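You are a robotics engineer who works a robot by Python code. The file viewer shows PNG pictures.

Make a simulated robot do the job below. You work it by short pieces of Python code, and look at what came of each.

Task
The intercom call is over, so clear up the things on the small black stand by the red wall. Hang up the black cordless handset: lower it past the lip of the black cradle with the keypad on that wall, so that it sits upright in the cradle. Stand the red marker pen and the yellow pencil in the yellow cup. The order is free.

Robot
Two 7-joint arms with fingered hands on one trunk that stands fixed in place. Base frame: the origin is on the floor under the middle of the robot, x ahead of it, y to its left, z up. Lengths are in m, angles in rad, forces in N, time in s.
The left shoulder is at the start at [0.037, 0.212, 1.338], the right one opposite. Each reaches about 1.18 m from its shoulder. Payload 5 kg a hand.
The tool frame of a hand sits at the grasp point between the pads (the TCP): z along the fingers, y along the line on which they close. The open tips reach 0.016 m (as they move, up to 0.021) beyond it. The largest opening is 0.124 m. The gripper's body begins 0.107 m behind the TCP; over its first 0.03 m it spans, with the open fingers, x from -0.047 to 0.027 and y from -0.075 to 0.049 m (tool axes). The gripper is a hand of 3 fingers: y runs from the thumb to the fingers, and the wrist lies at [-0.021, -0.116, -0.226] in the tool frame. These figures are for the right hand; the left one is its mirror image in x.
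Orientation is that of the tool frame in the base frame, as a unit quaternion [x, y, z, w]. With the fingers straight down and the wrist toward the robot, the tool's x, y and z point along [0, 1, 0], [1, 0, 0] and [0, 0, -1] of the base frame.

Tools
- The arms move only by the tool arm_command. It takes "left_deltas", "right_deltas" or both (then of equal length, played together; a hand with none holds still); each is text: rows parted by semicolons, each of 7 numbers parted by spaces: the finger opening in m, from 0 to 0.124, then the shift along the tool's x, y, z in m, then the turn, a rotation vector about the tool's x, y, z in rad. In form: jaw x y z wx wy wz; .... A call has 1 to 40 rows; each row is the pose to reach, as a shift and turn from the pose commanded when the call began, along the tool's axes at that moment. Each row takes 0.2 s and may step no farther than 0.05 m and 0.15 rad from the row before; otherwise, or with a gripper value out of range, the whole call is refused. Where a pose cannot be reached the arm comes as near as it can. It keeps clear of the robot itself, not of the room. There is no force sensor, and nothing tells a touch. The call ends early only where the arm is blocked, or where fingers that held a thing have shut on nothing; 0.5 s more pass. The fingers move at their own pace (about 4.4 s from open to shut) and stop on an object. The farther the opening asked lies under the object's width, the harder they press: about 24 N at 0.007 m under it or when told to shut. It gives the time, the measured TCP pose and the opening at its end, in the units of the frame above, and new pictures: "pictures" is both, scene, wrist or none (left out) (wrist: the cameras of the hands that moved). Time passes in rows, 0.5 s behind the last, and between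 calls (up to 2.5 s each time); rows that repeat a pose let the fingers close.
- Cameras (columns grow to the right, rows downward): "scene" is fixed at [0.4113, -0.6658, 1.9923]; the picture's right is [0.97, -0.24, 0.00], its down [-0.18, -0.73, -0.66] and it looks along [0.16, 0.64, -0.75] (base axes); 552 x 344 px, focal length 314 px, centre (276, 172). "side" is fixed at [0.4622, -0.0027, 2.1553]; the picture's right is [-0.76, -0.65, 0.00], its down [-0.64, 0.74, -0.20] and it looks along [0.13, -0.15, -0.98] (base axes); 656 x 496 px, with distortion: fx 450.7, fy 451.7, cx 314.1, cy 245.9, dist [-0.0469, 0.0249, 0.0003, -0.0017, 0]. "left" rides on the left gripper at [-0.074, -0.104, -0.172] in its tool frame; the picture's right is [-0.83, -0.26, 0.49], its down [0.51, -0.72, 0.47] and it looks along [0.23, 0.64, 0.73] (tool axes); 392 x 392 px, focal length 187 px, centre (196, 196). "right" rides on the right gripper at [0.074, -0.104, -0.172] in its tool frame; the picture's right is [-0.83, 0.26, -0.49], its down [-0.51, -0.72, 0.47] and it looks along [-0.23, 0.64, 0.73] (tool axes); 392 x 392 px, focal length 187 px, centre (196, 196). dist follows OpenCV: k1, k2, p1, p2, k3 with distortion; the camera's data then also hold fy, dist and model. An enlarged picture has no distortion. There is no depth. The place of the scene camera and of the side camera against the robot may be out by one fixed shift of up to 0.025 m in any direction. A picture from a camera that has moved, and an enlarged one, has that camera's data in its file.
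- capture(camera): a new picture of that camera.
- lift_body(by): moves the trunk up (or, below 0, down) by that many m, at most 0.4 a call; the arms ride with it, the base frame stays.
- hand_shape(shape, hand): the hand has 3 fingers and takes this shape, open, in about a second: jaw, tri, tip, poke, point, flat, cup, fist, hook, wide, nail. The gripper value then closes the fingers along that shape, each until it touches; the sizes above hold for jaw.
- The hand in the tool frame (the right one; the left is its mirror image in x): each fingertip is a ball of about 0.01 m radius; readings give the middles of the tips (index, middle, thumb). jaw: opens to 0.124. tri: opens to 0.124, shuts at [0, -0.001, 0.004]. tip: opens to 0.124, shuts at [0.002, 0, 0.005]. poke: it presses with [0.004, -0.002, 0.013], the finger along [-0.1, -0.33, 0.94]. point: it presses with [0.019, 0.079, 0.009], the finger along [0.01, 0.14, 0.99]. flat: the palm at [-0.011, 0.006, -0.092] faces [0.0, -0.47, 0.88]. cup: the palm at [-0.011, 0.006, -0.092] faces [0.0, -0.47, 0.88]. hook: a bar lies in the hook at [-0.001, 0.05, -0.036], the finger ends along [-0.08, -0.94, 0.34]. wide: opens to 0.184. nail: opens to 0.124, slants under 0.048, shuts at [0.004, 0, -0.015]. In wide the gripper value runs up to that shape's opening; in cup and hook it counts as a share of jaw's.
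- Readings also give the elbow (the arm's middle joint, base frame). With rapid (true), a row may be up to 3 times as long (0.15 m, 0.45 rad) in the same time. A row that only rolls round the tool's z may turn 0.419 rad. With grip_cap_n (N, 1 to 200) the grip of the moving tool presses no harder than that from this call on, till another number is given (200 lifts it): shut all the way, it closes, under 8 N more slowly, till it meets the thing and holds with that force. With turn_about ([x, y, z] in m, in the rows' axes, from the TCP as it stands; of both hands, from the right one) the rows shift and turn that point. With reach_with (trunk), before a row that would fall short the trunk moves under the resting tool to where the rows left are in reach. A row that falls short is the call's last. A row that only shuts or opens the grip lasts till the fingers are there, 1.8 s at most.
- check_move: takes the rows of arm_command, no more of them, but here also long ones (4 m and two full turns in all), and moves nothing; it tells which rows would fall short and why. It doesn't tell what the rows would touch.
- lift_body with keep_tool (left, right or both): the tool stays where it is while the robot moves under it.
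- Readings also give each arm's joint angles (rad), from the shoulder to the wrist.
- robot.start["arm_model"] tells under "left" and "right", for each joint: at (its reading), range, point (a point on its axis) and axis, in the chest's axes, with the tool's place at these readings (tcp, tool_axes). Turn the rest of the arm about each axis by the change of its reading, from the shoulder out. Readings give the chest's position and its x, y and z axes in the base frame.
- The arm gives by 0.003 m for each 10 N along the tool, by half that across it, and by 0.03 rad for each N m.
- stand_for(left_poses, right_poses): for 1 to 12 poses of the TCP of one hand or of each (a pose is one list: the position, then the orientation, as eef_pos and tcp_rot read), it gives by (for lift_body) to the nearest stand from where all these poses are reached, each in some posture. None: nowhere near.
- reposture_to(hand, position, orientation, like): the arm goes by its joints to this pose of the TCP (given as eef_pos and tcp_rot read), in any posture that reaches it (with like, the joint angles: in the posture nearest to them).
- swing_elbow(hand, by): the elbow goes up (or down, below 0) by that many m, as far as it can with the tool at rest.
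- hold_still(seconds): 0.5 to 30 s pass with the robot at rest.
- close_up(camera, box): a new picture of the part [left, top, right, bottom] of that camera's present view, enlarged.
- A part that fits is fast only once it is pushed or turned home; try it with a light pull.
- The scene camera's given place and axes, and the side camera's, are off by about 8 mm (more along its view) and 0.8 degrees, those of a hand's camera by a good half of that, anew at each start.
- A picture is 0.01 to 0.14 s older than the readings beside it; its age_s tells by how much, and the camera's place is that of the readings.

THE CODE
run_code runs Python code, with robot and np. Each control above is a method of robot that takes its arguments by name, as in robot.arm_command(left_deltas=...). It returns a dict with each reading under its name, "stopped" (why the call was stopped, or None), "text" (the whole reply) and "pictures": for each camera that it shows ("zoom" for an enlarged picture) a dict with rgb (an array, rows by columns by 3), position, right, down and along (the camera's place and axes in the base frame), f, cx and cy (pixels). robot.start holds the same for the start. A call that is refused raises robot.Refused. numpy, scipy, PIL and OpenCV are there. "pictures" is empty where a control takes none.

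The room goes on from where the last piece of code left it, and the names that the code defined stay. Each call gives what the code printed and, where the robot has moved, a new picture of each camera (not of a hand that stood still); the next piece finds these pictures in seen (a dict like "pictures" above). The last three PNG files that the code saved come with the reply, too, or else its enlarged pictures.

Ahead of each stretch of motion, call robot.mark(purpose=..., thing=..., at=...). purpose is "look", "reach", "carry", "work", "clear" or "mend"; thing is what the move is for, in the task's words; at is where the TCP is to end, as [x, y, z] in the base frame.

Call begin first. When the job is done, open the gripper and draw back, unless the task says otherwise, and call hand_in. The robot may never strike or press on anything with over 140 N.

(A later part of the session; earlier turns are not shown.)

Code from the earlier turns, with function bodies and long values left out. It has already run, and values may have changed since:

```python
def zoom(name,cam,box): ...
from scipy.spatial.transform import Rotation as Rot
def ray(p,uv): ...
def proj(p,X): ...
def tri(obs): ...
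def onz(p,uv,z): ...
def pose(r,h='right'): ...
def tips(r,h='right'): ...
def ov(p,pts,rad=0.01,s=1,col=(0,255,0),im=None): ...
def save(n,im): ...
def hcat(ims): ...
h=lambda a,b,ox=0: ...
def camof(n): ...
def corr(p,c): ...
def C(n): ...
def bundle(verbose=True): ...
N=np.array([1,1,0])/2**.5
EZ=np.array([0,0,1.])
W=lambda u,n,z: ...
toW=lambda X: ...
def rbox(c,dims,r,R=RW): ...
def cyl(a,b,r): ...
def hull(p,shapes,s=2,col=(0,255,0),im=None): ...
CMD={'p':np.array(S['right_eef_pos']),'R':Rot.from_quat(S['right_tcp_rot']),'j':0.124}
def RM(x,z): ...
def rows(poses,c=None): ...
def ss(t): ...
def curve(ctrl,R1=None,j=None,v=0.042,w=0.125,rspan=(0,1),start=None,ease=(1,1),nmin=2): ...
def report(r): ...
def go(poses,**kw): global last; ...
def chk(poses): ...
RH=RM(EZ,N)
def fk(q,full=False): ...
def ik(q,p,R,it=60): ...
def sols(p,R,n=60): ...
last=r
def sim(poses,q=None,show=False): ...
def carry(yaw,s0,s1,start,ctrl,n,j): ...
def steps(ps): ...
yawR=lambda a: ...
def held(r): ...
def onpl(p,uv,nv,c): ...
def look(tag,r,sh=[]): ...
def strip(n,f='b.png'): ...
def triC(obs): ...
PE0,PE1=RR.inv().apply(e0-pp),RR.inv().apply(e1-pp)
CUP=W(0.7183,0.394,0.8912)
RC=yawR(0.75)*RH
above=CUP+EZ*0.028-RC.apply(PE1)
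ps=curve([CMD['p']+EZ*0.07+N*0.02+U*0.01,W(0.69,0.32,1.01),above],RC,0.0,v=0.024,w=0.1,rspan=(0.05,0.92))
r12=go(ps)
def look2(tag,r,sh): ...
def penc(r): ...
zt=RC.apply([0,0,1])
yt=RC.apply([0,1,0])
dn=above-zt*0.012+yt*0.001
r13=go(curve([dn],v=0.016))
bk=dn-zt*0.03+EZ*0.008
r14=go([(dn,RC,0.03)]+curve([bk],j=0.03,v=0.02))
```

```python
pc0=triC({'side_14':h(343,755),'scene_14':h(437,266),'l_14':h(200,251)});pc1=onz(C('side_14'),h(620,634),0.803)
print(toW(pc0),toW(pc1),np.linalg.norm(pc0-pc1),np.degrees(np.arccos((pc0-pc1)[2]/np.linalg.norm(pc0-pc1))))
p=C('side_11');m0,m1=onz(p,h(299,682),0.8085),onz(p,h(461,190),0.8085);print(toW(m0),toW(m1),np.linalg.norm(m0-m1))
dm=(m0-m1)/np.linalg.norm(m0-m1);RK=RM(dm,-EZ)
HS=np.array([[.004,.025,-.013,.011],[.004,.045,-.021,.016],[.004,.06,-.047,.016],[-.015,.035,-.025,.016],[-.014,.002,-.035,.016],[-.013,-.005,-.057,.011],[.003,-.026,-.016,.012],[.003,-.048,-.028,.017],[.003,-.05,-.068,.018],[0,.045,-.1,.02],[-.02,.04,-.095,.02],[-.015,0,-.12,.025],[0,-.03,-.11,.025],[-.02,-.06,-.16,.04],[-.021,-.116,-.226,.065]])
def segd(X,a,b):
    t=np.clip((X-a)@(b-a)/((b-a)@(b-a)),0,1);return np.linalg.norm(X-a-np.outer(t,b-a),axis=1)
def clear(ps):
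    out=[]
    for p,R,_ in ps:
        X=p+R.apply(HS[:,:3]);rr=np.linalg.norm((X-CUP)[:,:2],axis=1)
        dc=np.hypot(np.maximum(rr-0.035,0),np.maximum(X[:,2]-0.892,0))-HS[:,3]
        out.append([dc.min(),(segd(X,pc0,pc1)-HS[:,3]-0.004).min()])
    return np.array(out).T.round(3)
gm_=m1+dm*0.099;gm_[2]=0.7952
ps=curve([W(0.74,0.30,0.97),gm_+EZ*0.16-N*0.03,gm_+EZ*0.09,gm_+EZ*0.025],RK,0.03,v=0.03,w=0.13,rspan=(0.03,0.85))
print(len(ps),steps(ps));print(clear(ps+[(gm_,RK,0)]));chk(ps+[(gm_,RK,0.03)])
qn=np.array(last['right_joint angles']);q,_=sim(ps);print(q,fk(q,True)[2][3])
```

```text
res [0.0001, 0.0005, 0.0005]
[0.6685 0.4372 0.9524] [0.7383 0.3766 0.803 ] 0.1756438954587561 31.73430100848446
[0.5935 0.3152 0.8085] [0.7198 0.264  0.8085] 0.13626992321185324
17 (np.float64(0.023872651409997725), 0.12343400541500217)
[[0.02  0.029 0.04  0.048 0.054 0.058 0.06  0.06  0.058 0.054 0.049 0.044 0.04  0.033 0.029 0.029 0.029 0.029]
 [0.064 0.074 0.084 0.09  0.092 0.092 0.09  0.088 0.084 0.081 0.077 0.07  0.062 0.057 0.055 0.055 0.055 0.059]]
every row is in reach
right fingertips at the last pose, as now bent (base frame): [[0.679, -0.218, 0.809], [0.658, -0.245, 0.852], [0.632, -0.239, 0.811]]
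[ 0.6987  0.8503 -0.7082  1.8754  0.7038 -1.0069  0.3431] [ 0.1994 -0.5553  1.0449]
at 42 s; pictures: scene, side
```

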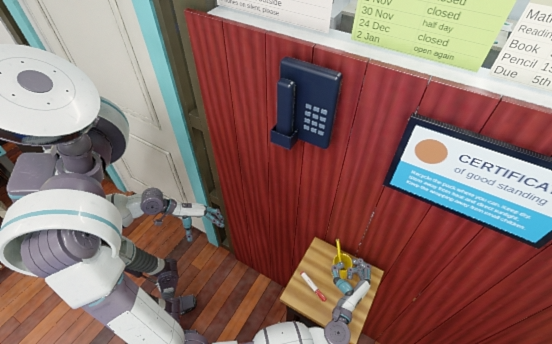

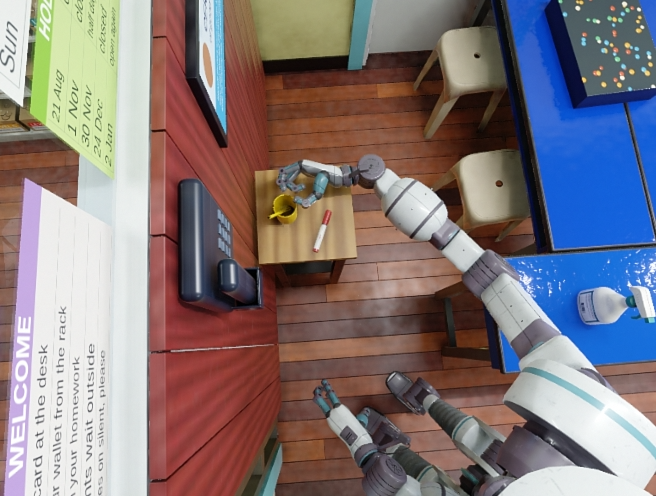

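```python
gm_[2]=0.7968;gm_=gm_+RK.apply([0,0.0006,0])
a1=curve([W(0.74,0.30,0.97),gm_+EZ*0.16-N*0.03,gm_+EZ*0.09,gm_+EZ*0.035],RK,0.03,v=0.022,w=0.13,rspan=(0.03,0.85),ease=(1,0))
a2=curve([gm_],v=0.012,start=a1[-1],ease=(0,1))
print(steps(a1+a2),len(a1+a2))
robot.mark(purpose='reach',thing='red marker pen',at=gm_.tolist())
r15=go(a1+a2)
def look3(tag,r,sh=[]):
    zoom('l_'+tag,'left',[275,58,345,128]);zoom('r_'+tag,'right',[150,190,270,310]);zoom('side_'+tag,'side',[270,185,380,268]);zoom('scene_'+tag,'scene',[270,250,362,308])
    f=lambda n:hull(C(n+'_'+tag),sh)
    gm=lambda im:(255*(im/255.)**0.7).astype(np.uint8)
    save('a.png',f('side'));save('b.png',f('scene'));save('c.png',gm(hcat([f('l'),f('r')])))
look3('15',r15)
```

```text
(np.float64(0.021475167409195105), 0.12697280032721078) 21
t 46.4 stopped None W [0.6291 0.3019 0.7978] err [0.0009 0.0001 0.001 ] rot err [ 0.0022  0.0033 -0.0008] gap 0.03
 q [0.682, 0.827, -0.714, 1.834, 0.688, -0.976, 0.325] elbow [0.1955, -0.5508, 1.0346] tips [[0.0053, 0.025, -0.0135], [-0.0129, -0.0051, -0.0565], [0.0029, -0.0264, -0.0155]] chest [0.0185, 0.0004, 1.3433]
l_15 (392, 392, 3) 1048.4 -442.4 772.8
r_15 (392, 392, 3) 611.6 150.3 19.6
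side_15 (502, 656, 3) 2682.3 262.4 366.3
scene_15 (344, 552, 3) 1863.5 38.8 -462.6
at 46 s; pictures: scene, right, side, a.png, b.png, c.png
```

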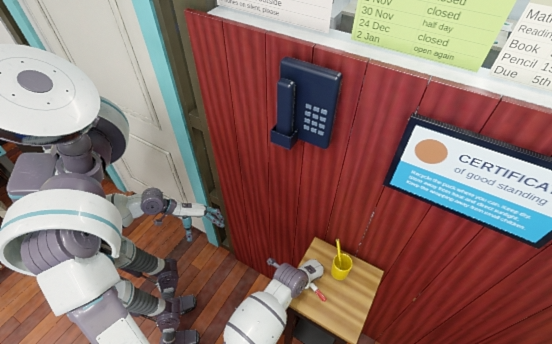

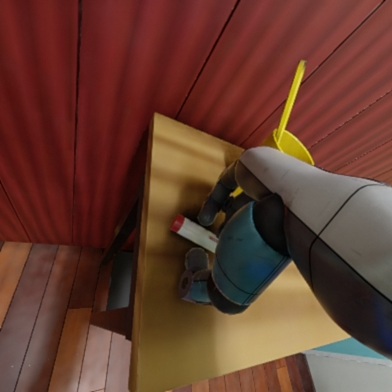

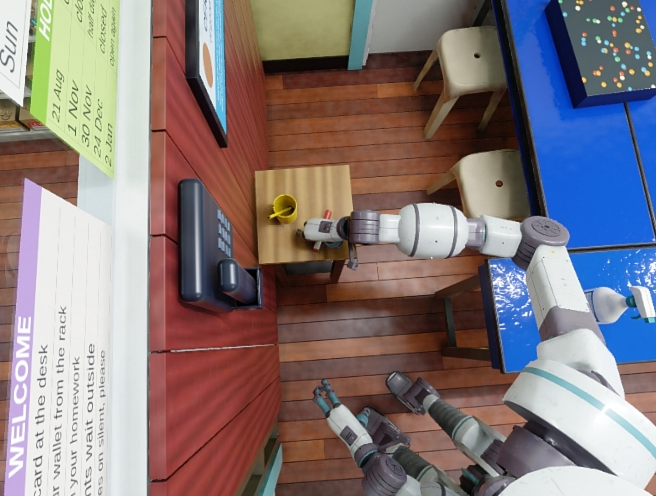

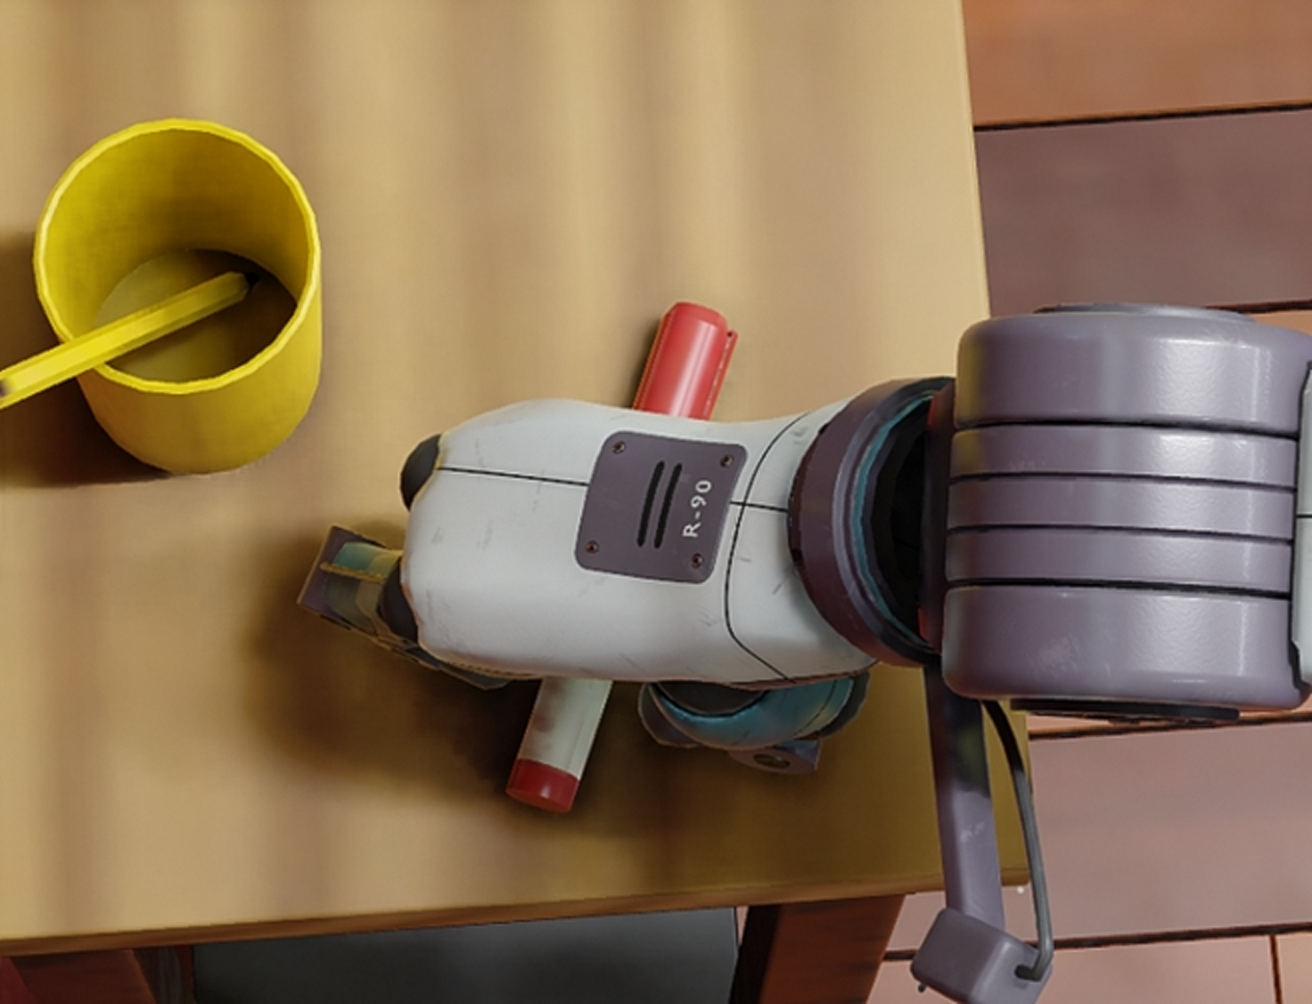

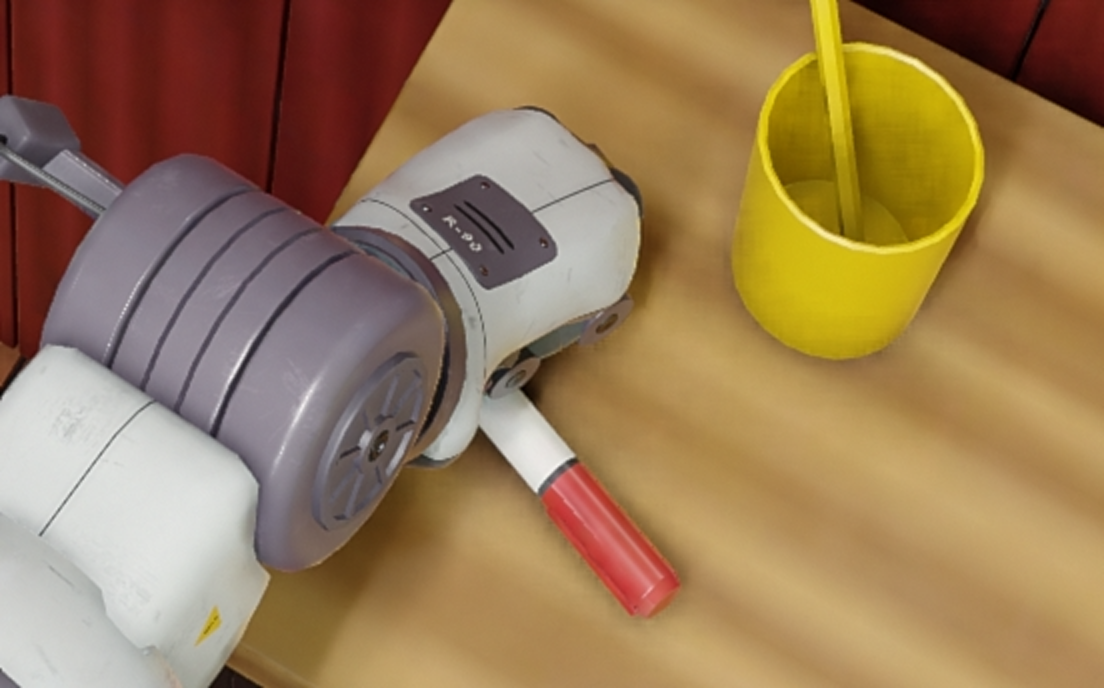

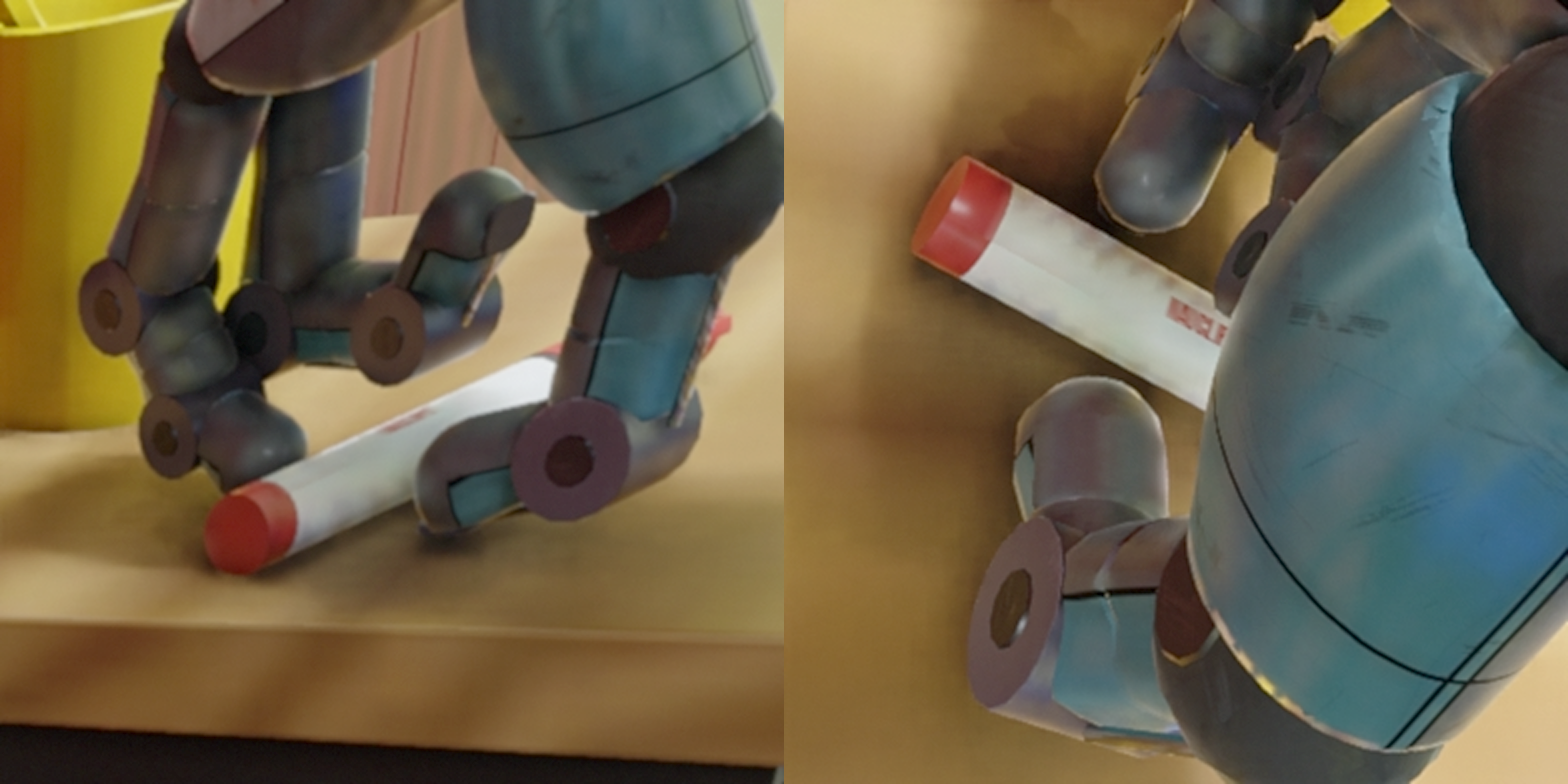

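```python
g4=gm_-EZ*0.0022
r16=go([(gm_-EZ*0.001,RK,0.024),(g4,RK,0.0),(g4,RK,0.0),(g4,RK,0.0)],grip_cap_n=9)
look3('16',r16)
```

```text
t 48.3 stopped None W [0.6271 0.3019 0.7938] err [-0.0012  0.0002 -0.0008] rot err [ 0.0022  0.0033 -0.0008] gap 0.0134
 q [0.681, 0.826, -0.714, 1.833, 0.686, -0.972, 0.323] elbow [0.1943, -0.5485, 1.0362] tips [[0.0057, 0.0145, -0.0144], [-0.0115, -0.0043, -0.0592], [0.0033, -0.019, -0.0172]] chest [0.0185, 0.0003, 1.3432]
l_16 (392, 392, 3) 1048.4 -442.4 772.8
r_16 (392, 392, 3) 611.6 150.3 19.6
side_16 (502, 656, 3) 2682.3 262.4 366.3
scene_16 (344, 552, 3) 1863.5 38.8 -462.6
at 48 s; pictures: scene, right, side, a.png, b.png, c.png
```

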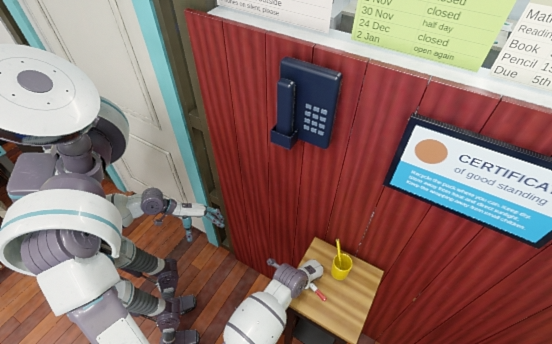

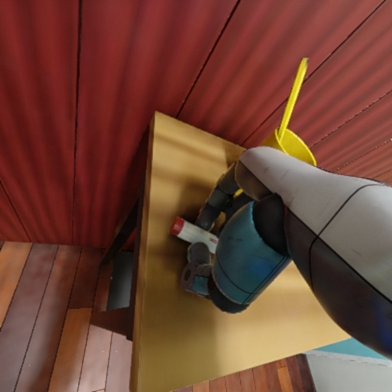

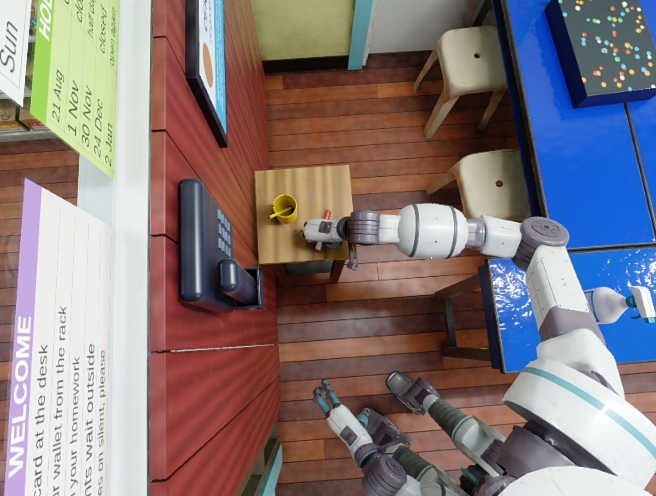

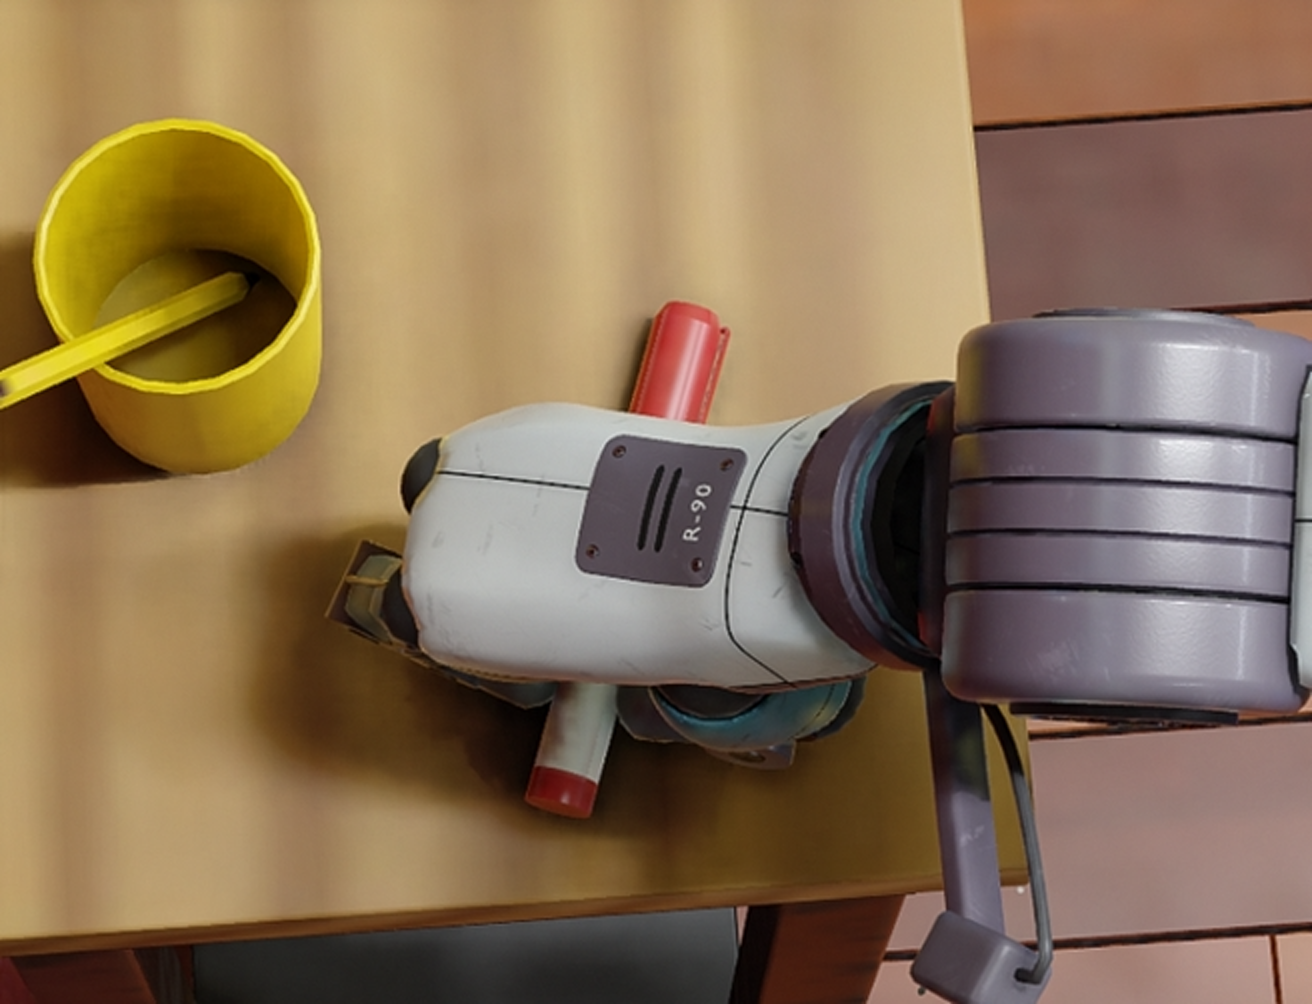

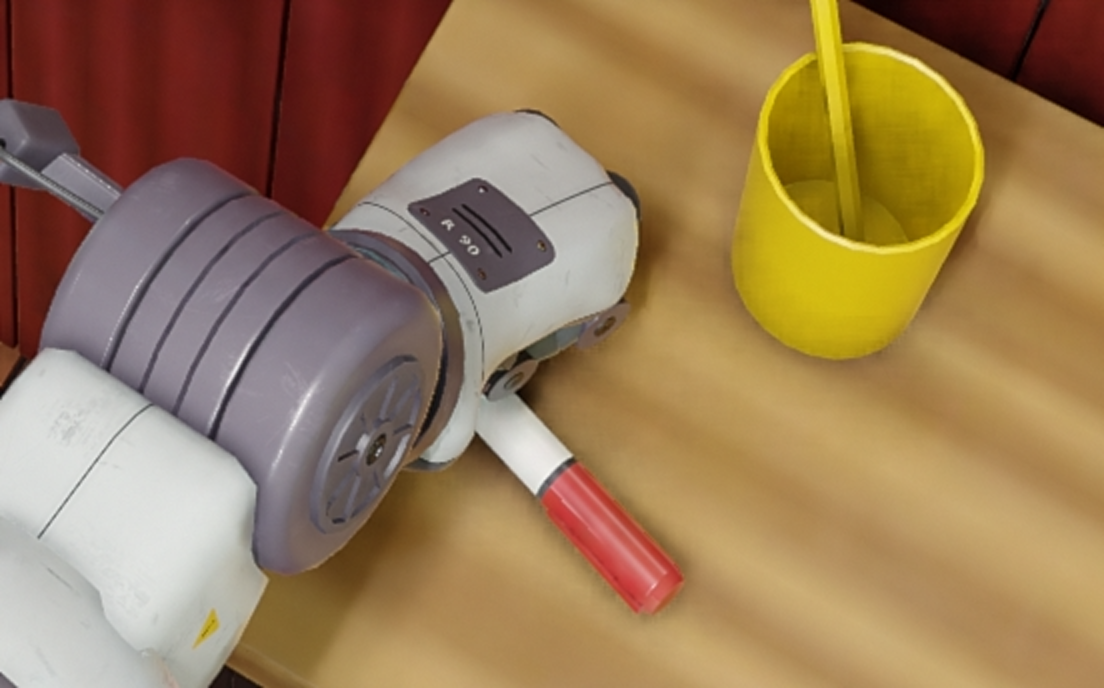

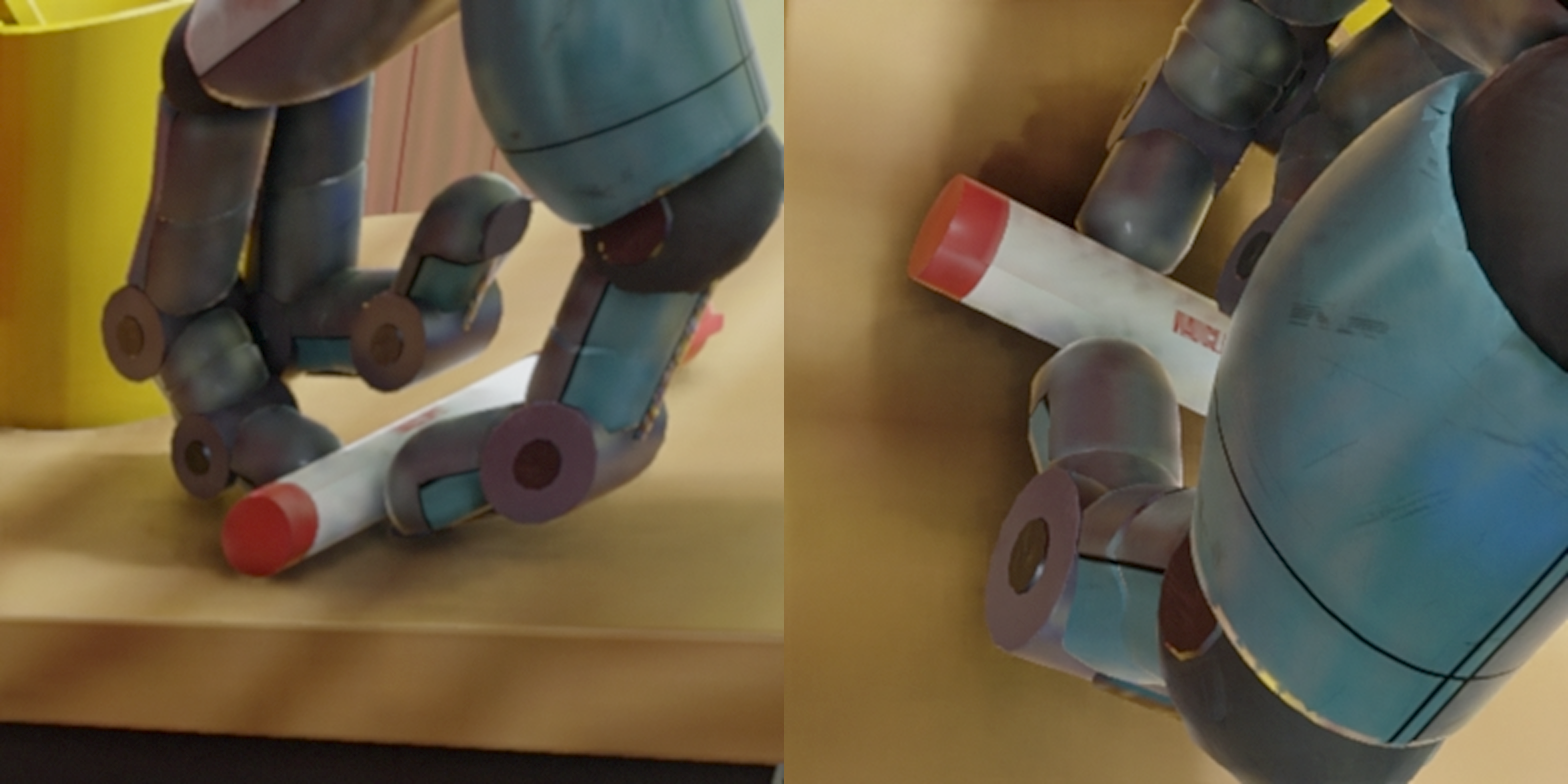

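```python
p=C('side_16');pp,RR=pose(r16)
ME0=RR.inv().apply(onz(p,h(558,805),0.8085)-pp);ME1=RR.inv().apply(onz(p,h(690,308),0.8085)-pp);print(ME0,ME1)
def mark_(r):
    p,R=pose(r);return [cyl(p+R.apply(ME0),p+R.apply(ME1),0.009)]
robot.mark(purpose='carry',thing='red marker pen',at=W(0.72,0.415,0.922).tolist())
r17=go([(g4+EZ*z,RK,0) for z in (0.004,0.012,0.021,0.031,0.04)])
look3('17',r17,mark_(r17))
```

```text
[ 0.0355 -0.0056 -0.0146] [-0.0997  0.0019 -0.015 ]
t 49.8 stopped None W [0.6288 0.3014 0.8339] err [ 0.0006 -0.0003 -0.0007] rot err [ 0.0011  0.0017 -0.0008] gap 0.0102
 q [0.707, 0.85, -0.695, 1.888, 0.717, -1.035, 0.339] elbow [0.2006, -0.5562, 1.048] tips [[0.0064, 0.0136, -0.0135], [-0.0117, -0.0032, -0.0715], [0.0028, -0.018, -0.0175]] chest [0.0184, 0.0003, 1.3433]
l_17 (392, 392, 3) 1048.4 -442.4 772.8
r_17 (392, 392, 3) 611.6 150.3 19.6
side_17 (502, 656, 3) 2682.3 262.4 366.3
scene_17 (344, 552, 3) 1863.5 38.8 -462.6
at 50 s; pictures: scene, right, side, a.png, b.png, c.png
```

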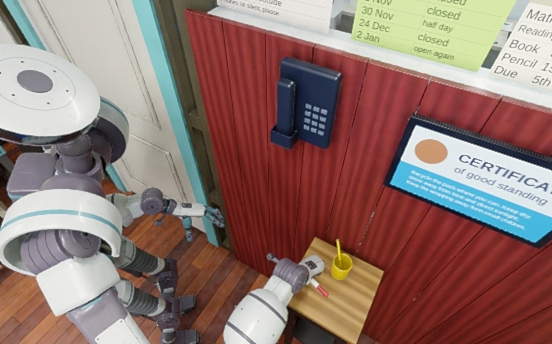

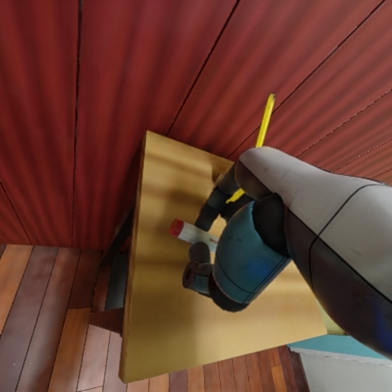

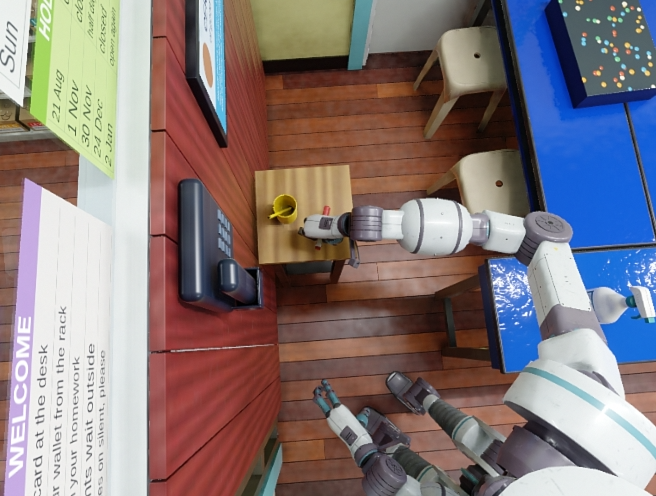

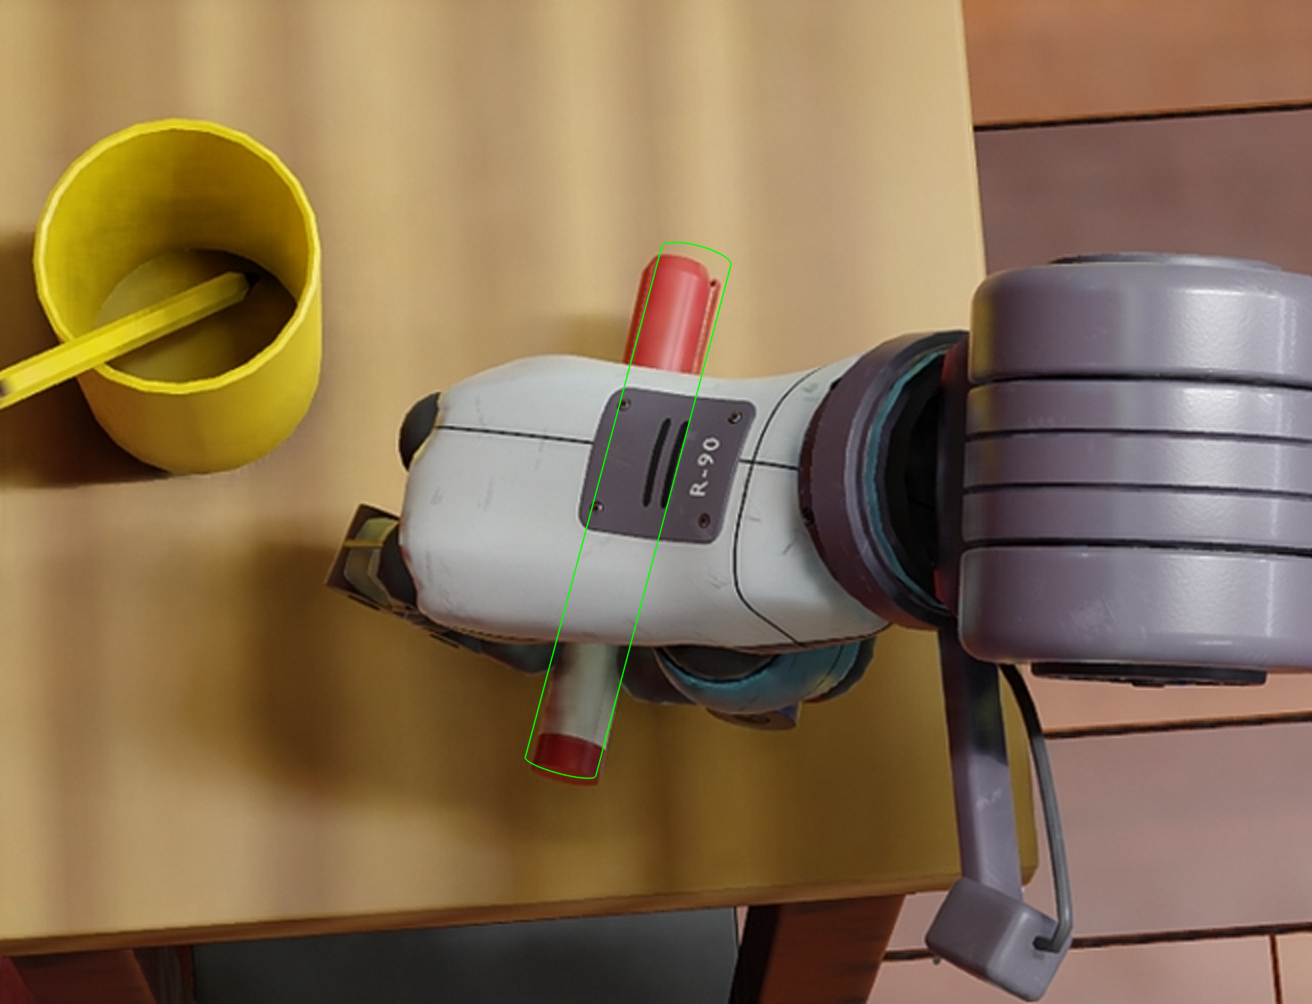

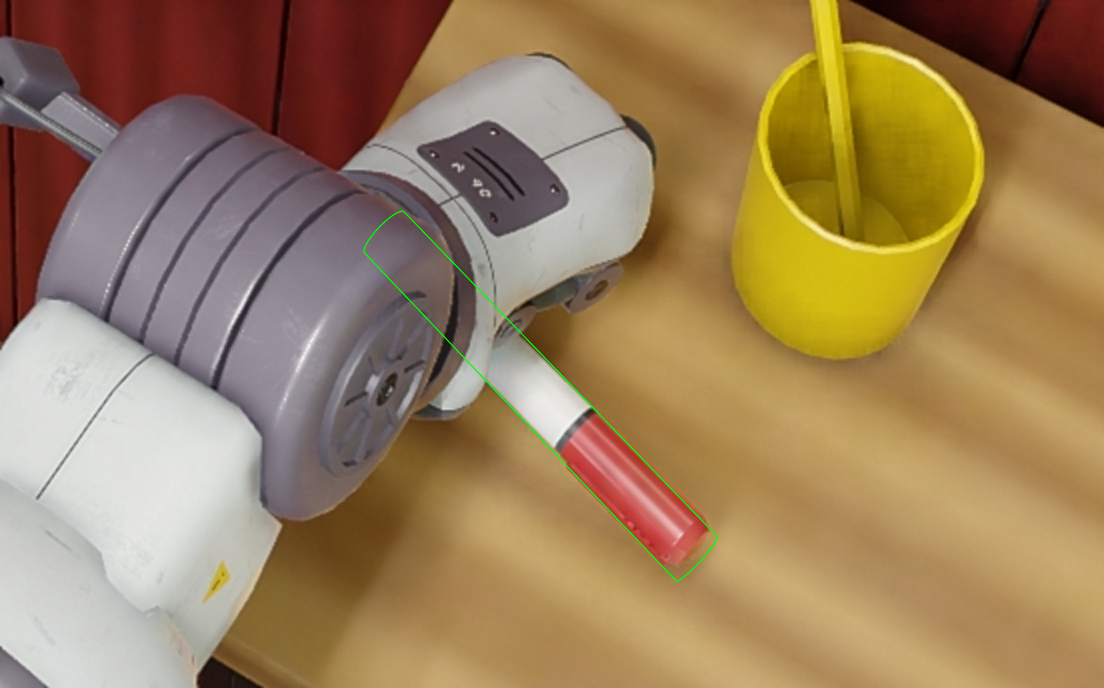

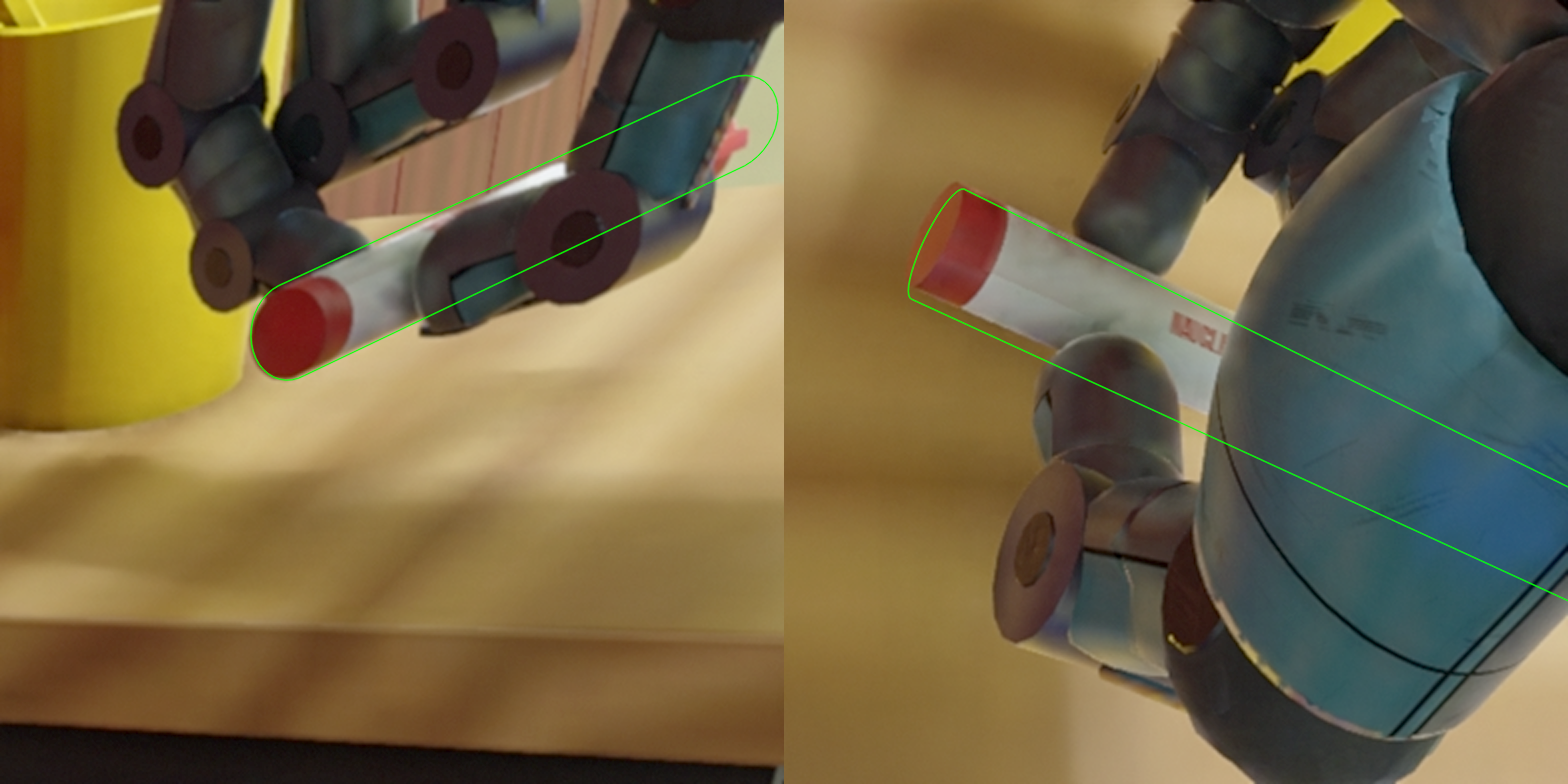

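```python
pp,RR=pose(r17)
ME0=RR.inv().apply(triC({'side_17':h(566,774),'l_17':h(288,333)})-pp);ME1=RR.inv().apply(triC({'side_17':h(680,262),'scene_17':h(692,553)})-pp);print(ME0,ME1,np.linalg.norm(ME0-ME1))
dd=(pc0-pc1)*[1,1,0];dd/=np.linalg.norm(dd);yy=np.cross(dd,EZ)
want=EZ*np.cos(0.13)+dd*np.sin(0.13)
def align(R,E0,E1):
    a=R.apply(E0-E1);a/=np.linalg.norm(a);c=np.cross(a,want);return Rot.from_rotvec(c/np.linalg.norm(c)*np.arcsin(np.linalg.norm(c)))*R
RD=align(yawR(0.65)*RH,ME0,ME1);print(RD.as_matrix())
endp=CUP+yy*0.016-dd*0.006;endp[2]=0.822
fin=endp-RD.apply(ME1);abv=fin+want*0.093
print(toW(fin),toW(abv))
ps=curve([CMD['p']+EZ*0.09,W(0.66,0.30,1.025),W(0.725,0.37,1.03),abv],RD,0.0,v=0.028,w=0.115,rspan=(0.05,0.85))
print(len(ps),steps(ps));print(clear(ps+[((abv+fin)/2,RD,0),(fin,RD,0)]))
def mclear(ps):
    out=[]
    for p,R,_ in ps:
        X=p+R.apply(ME1+np.outer(np.linspace(0.05,1,15),ME0-ME1));rr=np.linalg.norm((X-CUP)[:,:2],axis=1)
        out.append([(np.hypot(np.maximum(rr-0.035,0),np.maximum(X[:,2]-0.892,0))).min()-0.009,segd(X,pc0,pc1).min()-0.013])
    return np.array(out).T.round(3)
print(mclear(ps+[((abv+fin)/2,RD,0),(fin,RD,0)]))
chk(ps+[(fin,RD,0)]);qn=np.array(last['right_joint angles']);sim(ps+[(fin,RD,0)],show=True)
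```

```text
res [0.0004, 0.0004]
  res [0.0011, 0.0011]
[ 0.0372 -0.0073 -0.0149] [-0.0976  0.0046 -0.0106] 0.135357918456441
[[ 0.0823  0.9867  0.1404]
 [ 0.1479 -0.1514  0.9773]
 [ 0.9856 -0.0597 -0.1584]]
[0.7188 0.4237 0.9168] [0.7097 0.4316 1.009 ]
18 (np.float64(0.024686867388301073), 0.11222374972729625)
[[0.028 0.029 0.037 0.041 0.049 0.057 0.065 0.072 0.078 0.084 0.089 0.093 0.097 0.098 0.097 0.094 0.091 0.089 0.044 0.   ]
 [0.053 0.053 0.055 0.061 0.068 0.072 0.076 0.081 0.085 0.09  0.094 0.097 0.098 0.096 0.091 0.079 0.067 0.062 0.036 0.017]]
[[ 0.075  0.075  0.076  0.077  0.078  0.079  0.079  0.078  0.076  0.072  0.064  0.056  0.045  0.035  0.029  0.026  0.022  0.02  -0.009 -0.009]
 [ 0.104  0.109  0.114  0.117  0.119  0.12   0.12   0.119  0.119  0.117  0.111  0.102  0.09   0.074  0.053  0.038  0.028  0.024  0.009  0.003]]
every row is in reach
right fingertips at the last pose, as now bent (base frame): [[0.82, -0.224, 0.924], [0.794, -0.28, 0.916], [0.788, -0.222, 0.924]]
[0.628 0.302 0.844] [ 0.71  0.86 -0.69  1.91  0.72 -1.05  0.35] 0.0 [ 0.2  -0.56  1.05]
[0.629 0.302 0.862] [ 0.72  0.87 -0.66  1.92  0.78 -1.05  0.36] 0.0 [ 0.2  -0.56  1.06]
[0.632 0.302 0.884] [ 0.71  0.89 -0.61  1.92  0.88 -1.02  0.38] 0.0 [ 0.2  -0.57  1.06]
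[0.635 0.303 0.902] [ 0.69  0.91 -0.57  1.91  0.98 -0.98  0.4 ] 0.0 [ 0.19 -0.58  1.07]
[0.638 0.304 0.917] [ 0.67  0.92 -0.53  1.9   1.07 -0.94  0.41] 0.0 [ 0.18 -0.58  1.07]
[0.642 0.306 0.932] [ 0.65  0.92 -0.49  1.88  1.16 -0.9   0.42] 0.0 [ 0.18 -0.58  1.07]
[0.647 0.309 0.945] [ 0.63  0.92 -0.45  1.86  1.25 -0.86  0.42] 0.0 [ 0.17 -0.58  1.07]
[0.652 0.312 0.957] [ 0.61  0.92 -0.41  1.83  1.34 -0.83  0.43] 0.0 [ 0.17 -0.58  1.06]
[0.658 0.316 0.969] [ 0.59  0.9  -0.37  1.81  1.42 -0.8   0.43] 0.0 [ 0.17 -0.58  1.06]
[0.664 0.322 0.981] [ 0.58  0.88 -0.34  1.78  1.49 -0.77  0.44] 0.0 [ 0.16 -0.57  1.05]
[0.671 0.328 0.991] [ 0.57  0.85 -0.31  1.75  1.56 -0.75  0.44] 0.0 [ 0.16 -0.57  1.04]
[0.679 0.337 1.001] [ 0.56  0.82 -0.28  1.72  1.62 -0.73  0.45] 0.0 [ 0.17 -0.55  1.03]
[0.688 0.348 1.009] [ 0.57  0.78 -0.26  1.69  1.67 -0.71  0.46] 0.0 [ 0.17 -0.54  1.01]
[0.698 0.364 1.015] [ 0.58  0.73 -0.25  1.65  1.72 -0.69  0.48] 0.0 [ 0.18 -0.52  1.  ]
[0.707 0.386 1.018] [ 0.6   0.67 -0.24  1.59  1.75 -0.67  0.49] 0.0 [ 0.19 -0.5   0.99]
[0.712 0.409 1.015] [ 0.64  0.63 -0.27  1.55  1.73 -0.66  0.48] 0.0 [ 0.21 -0.49  0.98]
[0.711 0.424 1.011] [ 0.66  0.61 -0.28  1.52  1.72 -0.66  0.48] 0.0 [ 0.22 -0.48  0.98]
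[0.71  0.432 1.009] [ 0.67  0.6  -0.29  1.51  1.71 -0.65  0.48] 0.0 [ 0.22 -0.47  0.98]
[0.719 0.424 0.917] [ 0.63  0.51 -0.24  1.34  1.83 -0.71  0.2 ] 0.0 [ 0.22 -0.44  0.95]
at 50 s; pictures: scene, side
```

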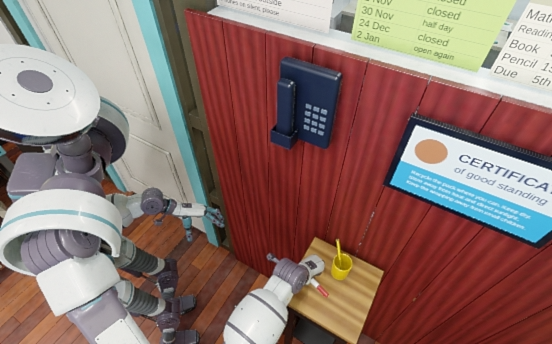

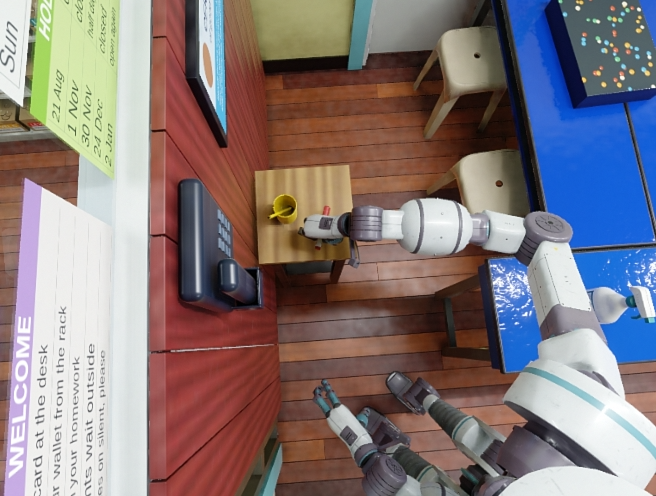

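```python
r18=go(ps)
look2('18',r18,mark_(r18))
```

```text
t 53.8 stopped None W [0.7087 0.4319 1.0084] err [-0.0011  0.0003 -0.0006] rot err [ 0.0007 -0.0017 -0.0016] gap 0.0102
 q [0.677, 0.599, -0.3, 1.504, 1.724, -0.653, 0.468] elbow [0.2255, -0.4731, 0.981] tips [[0.0064, 0.0136, -0.0135], [-0.0117, -0.0032, -0.0715], [0.0028, -0.018, -0.0175]] chest [0.0188, 0.0006, 1.3431]
side_18 (502, 656, 3) 2682.3 441.7 544.8
scene_18 (344, 552, 3) 1441.1 -63.4 -174.3
l_18 (392, 392, 3) 667.2 -139.0 698.5
r_18 (392, 392, 3) 407.7 187.3 78.4
at 54 s; pictures: scene, right, side, a.png, b.png, c.png
```

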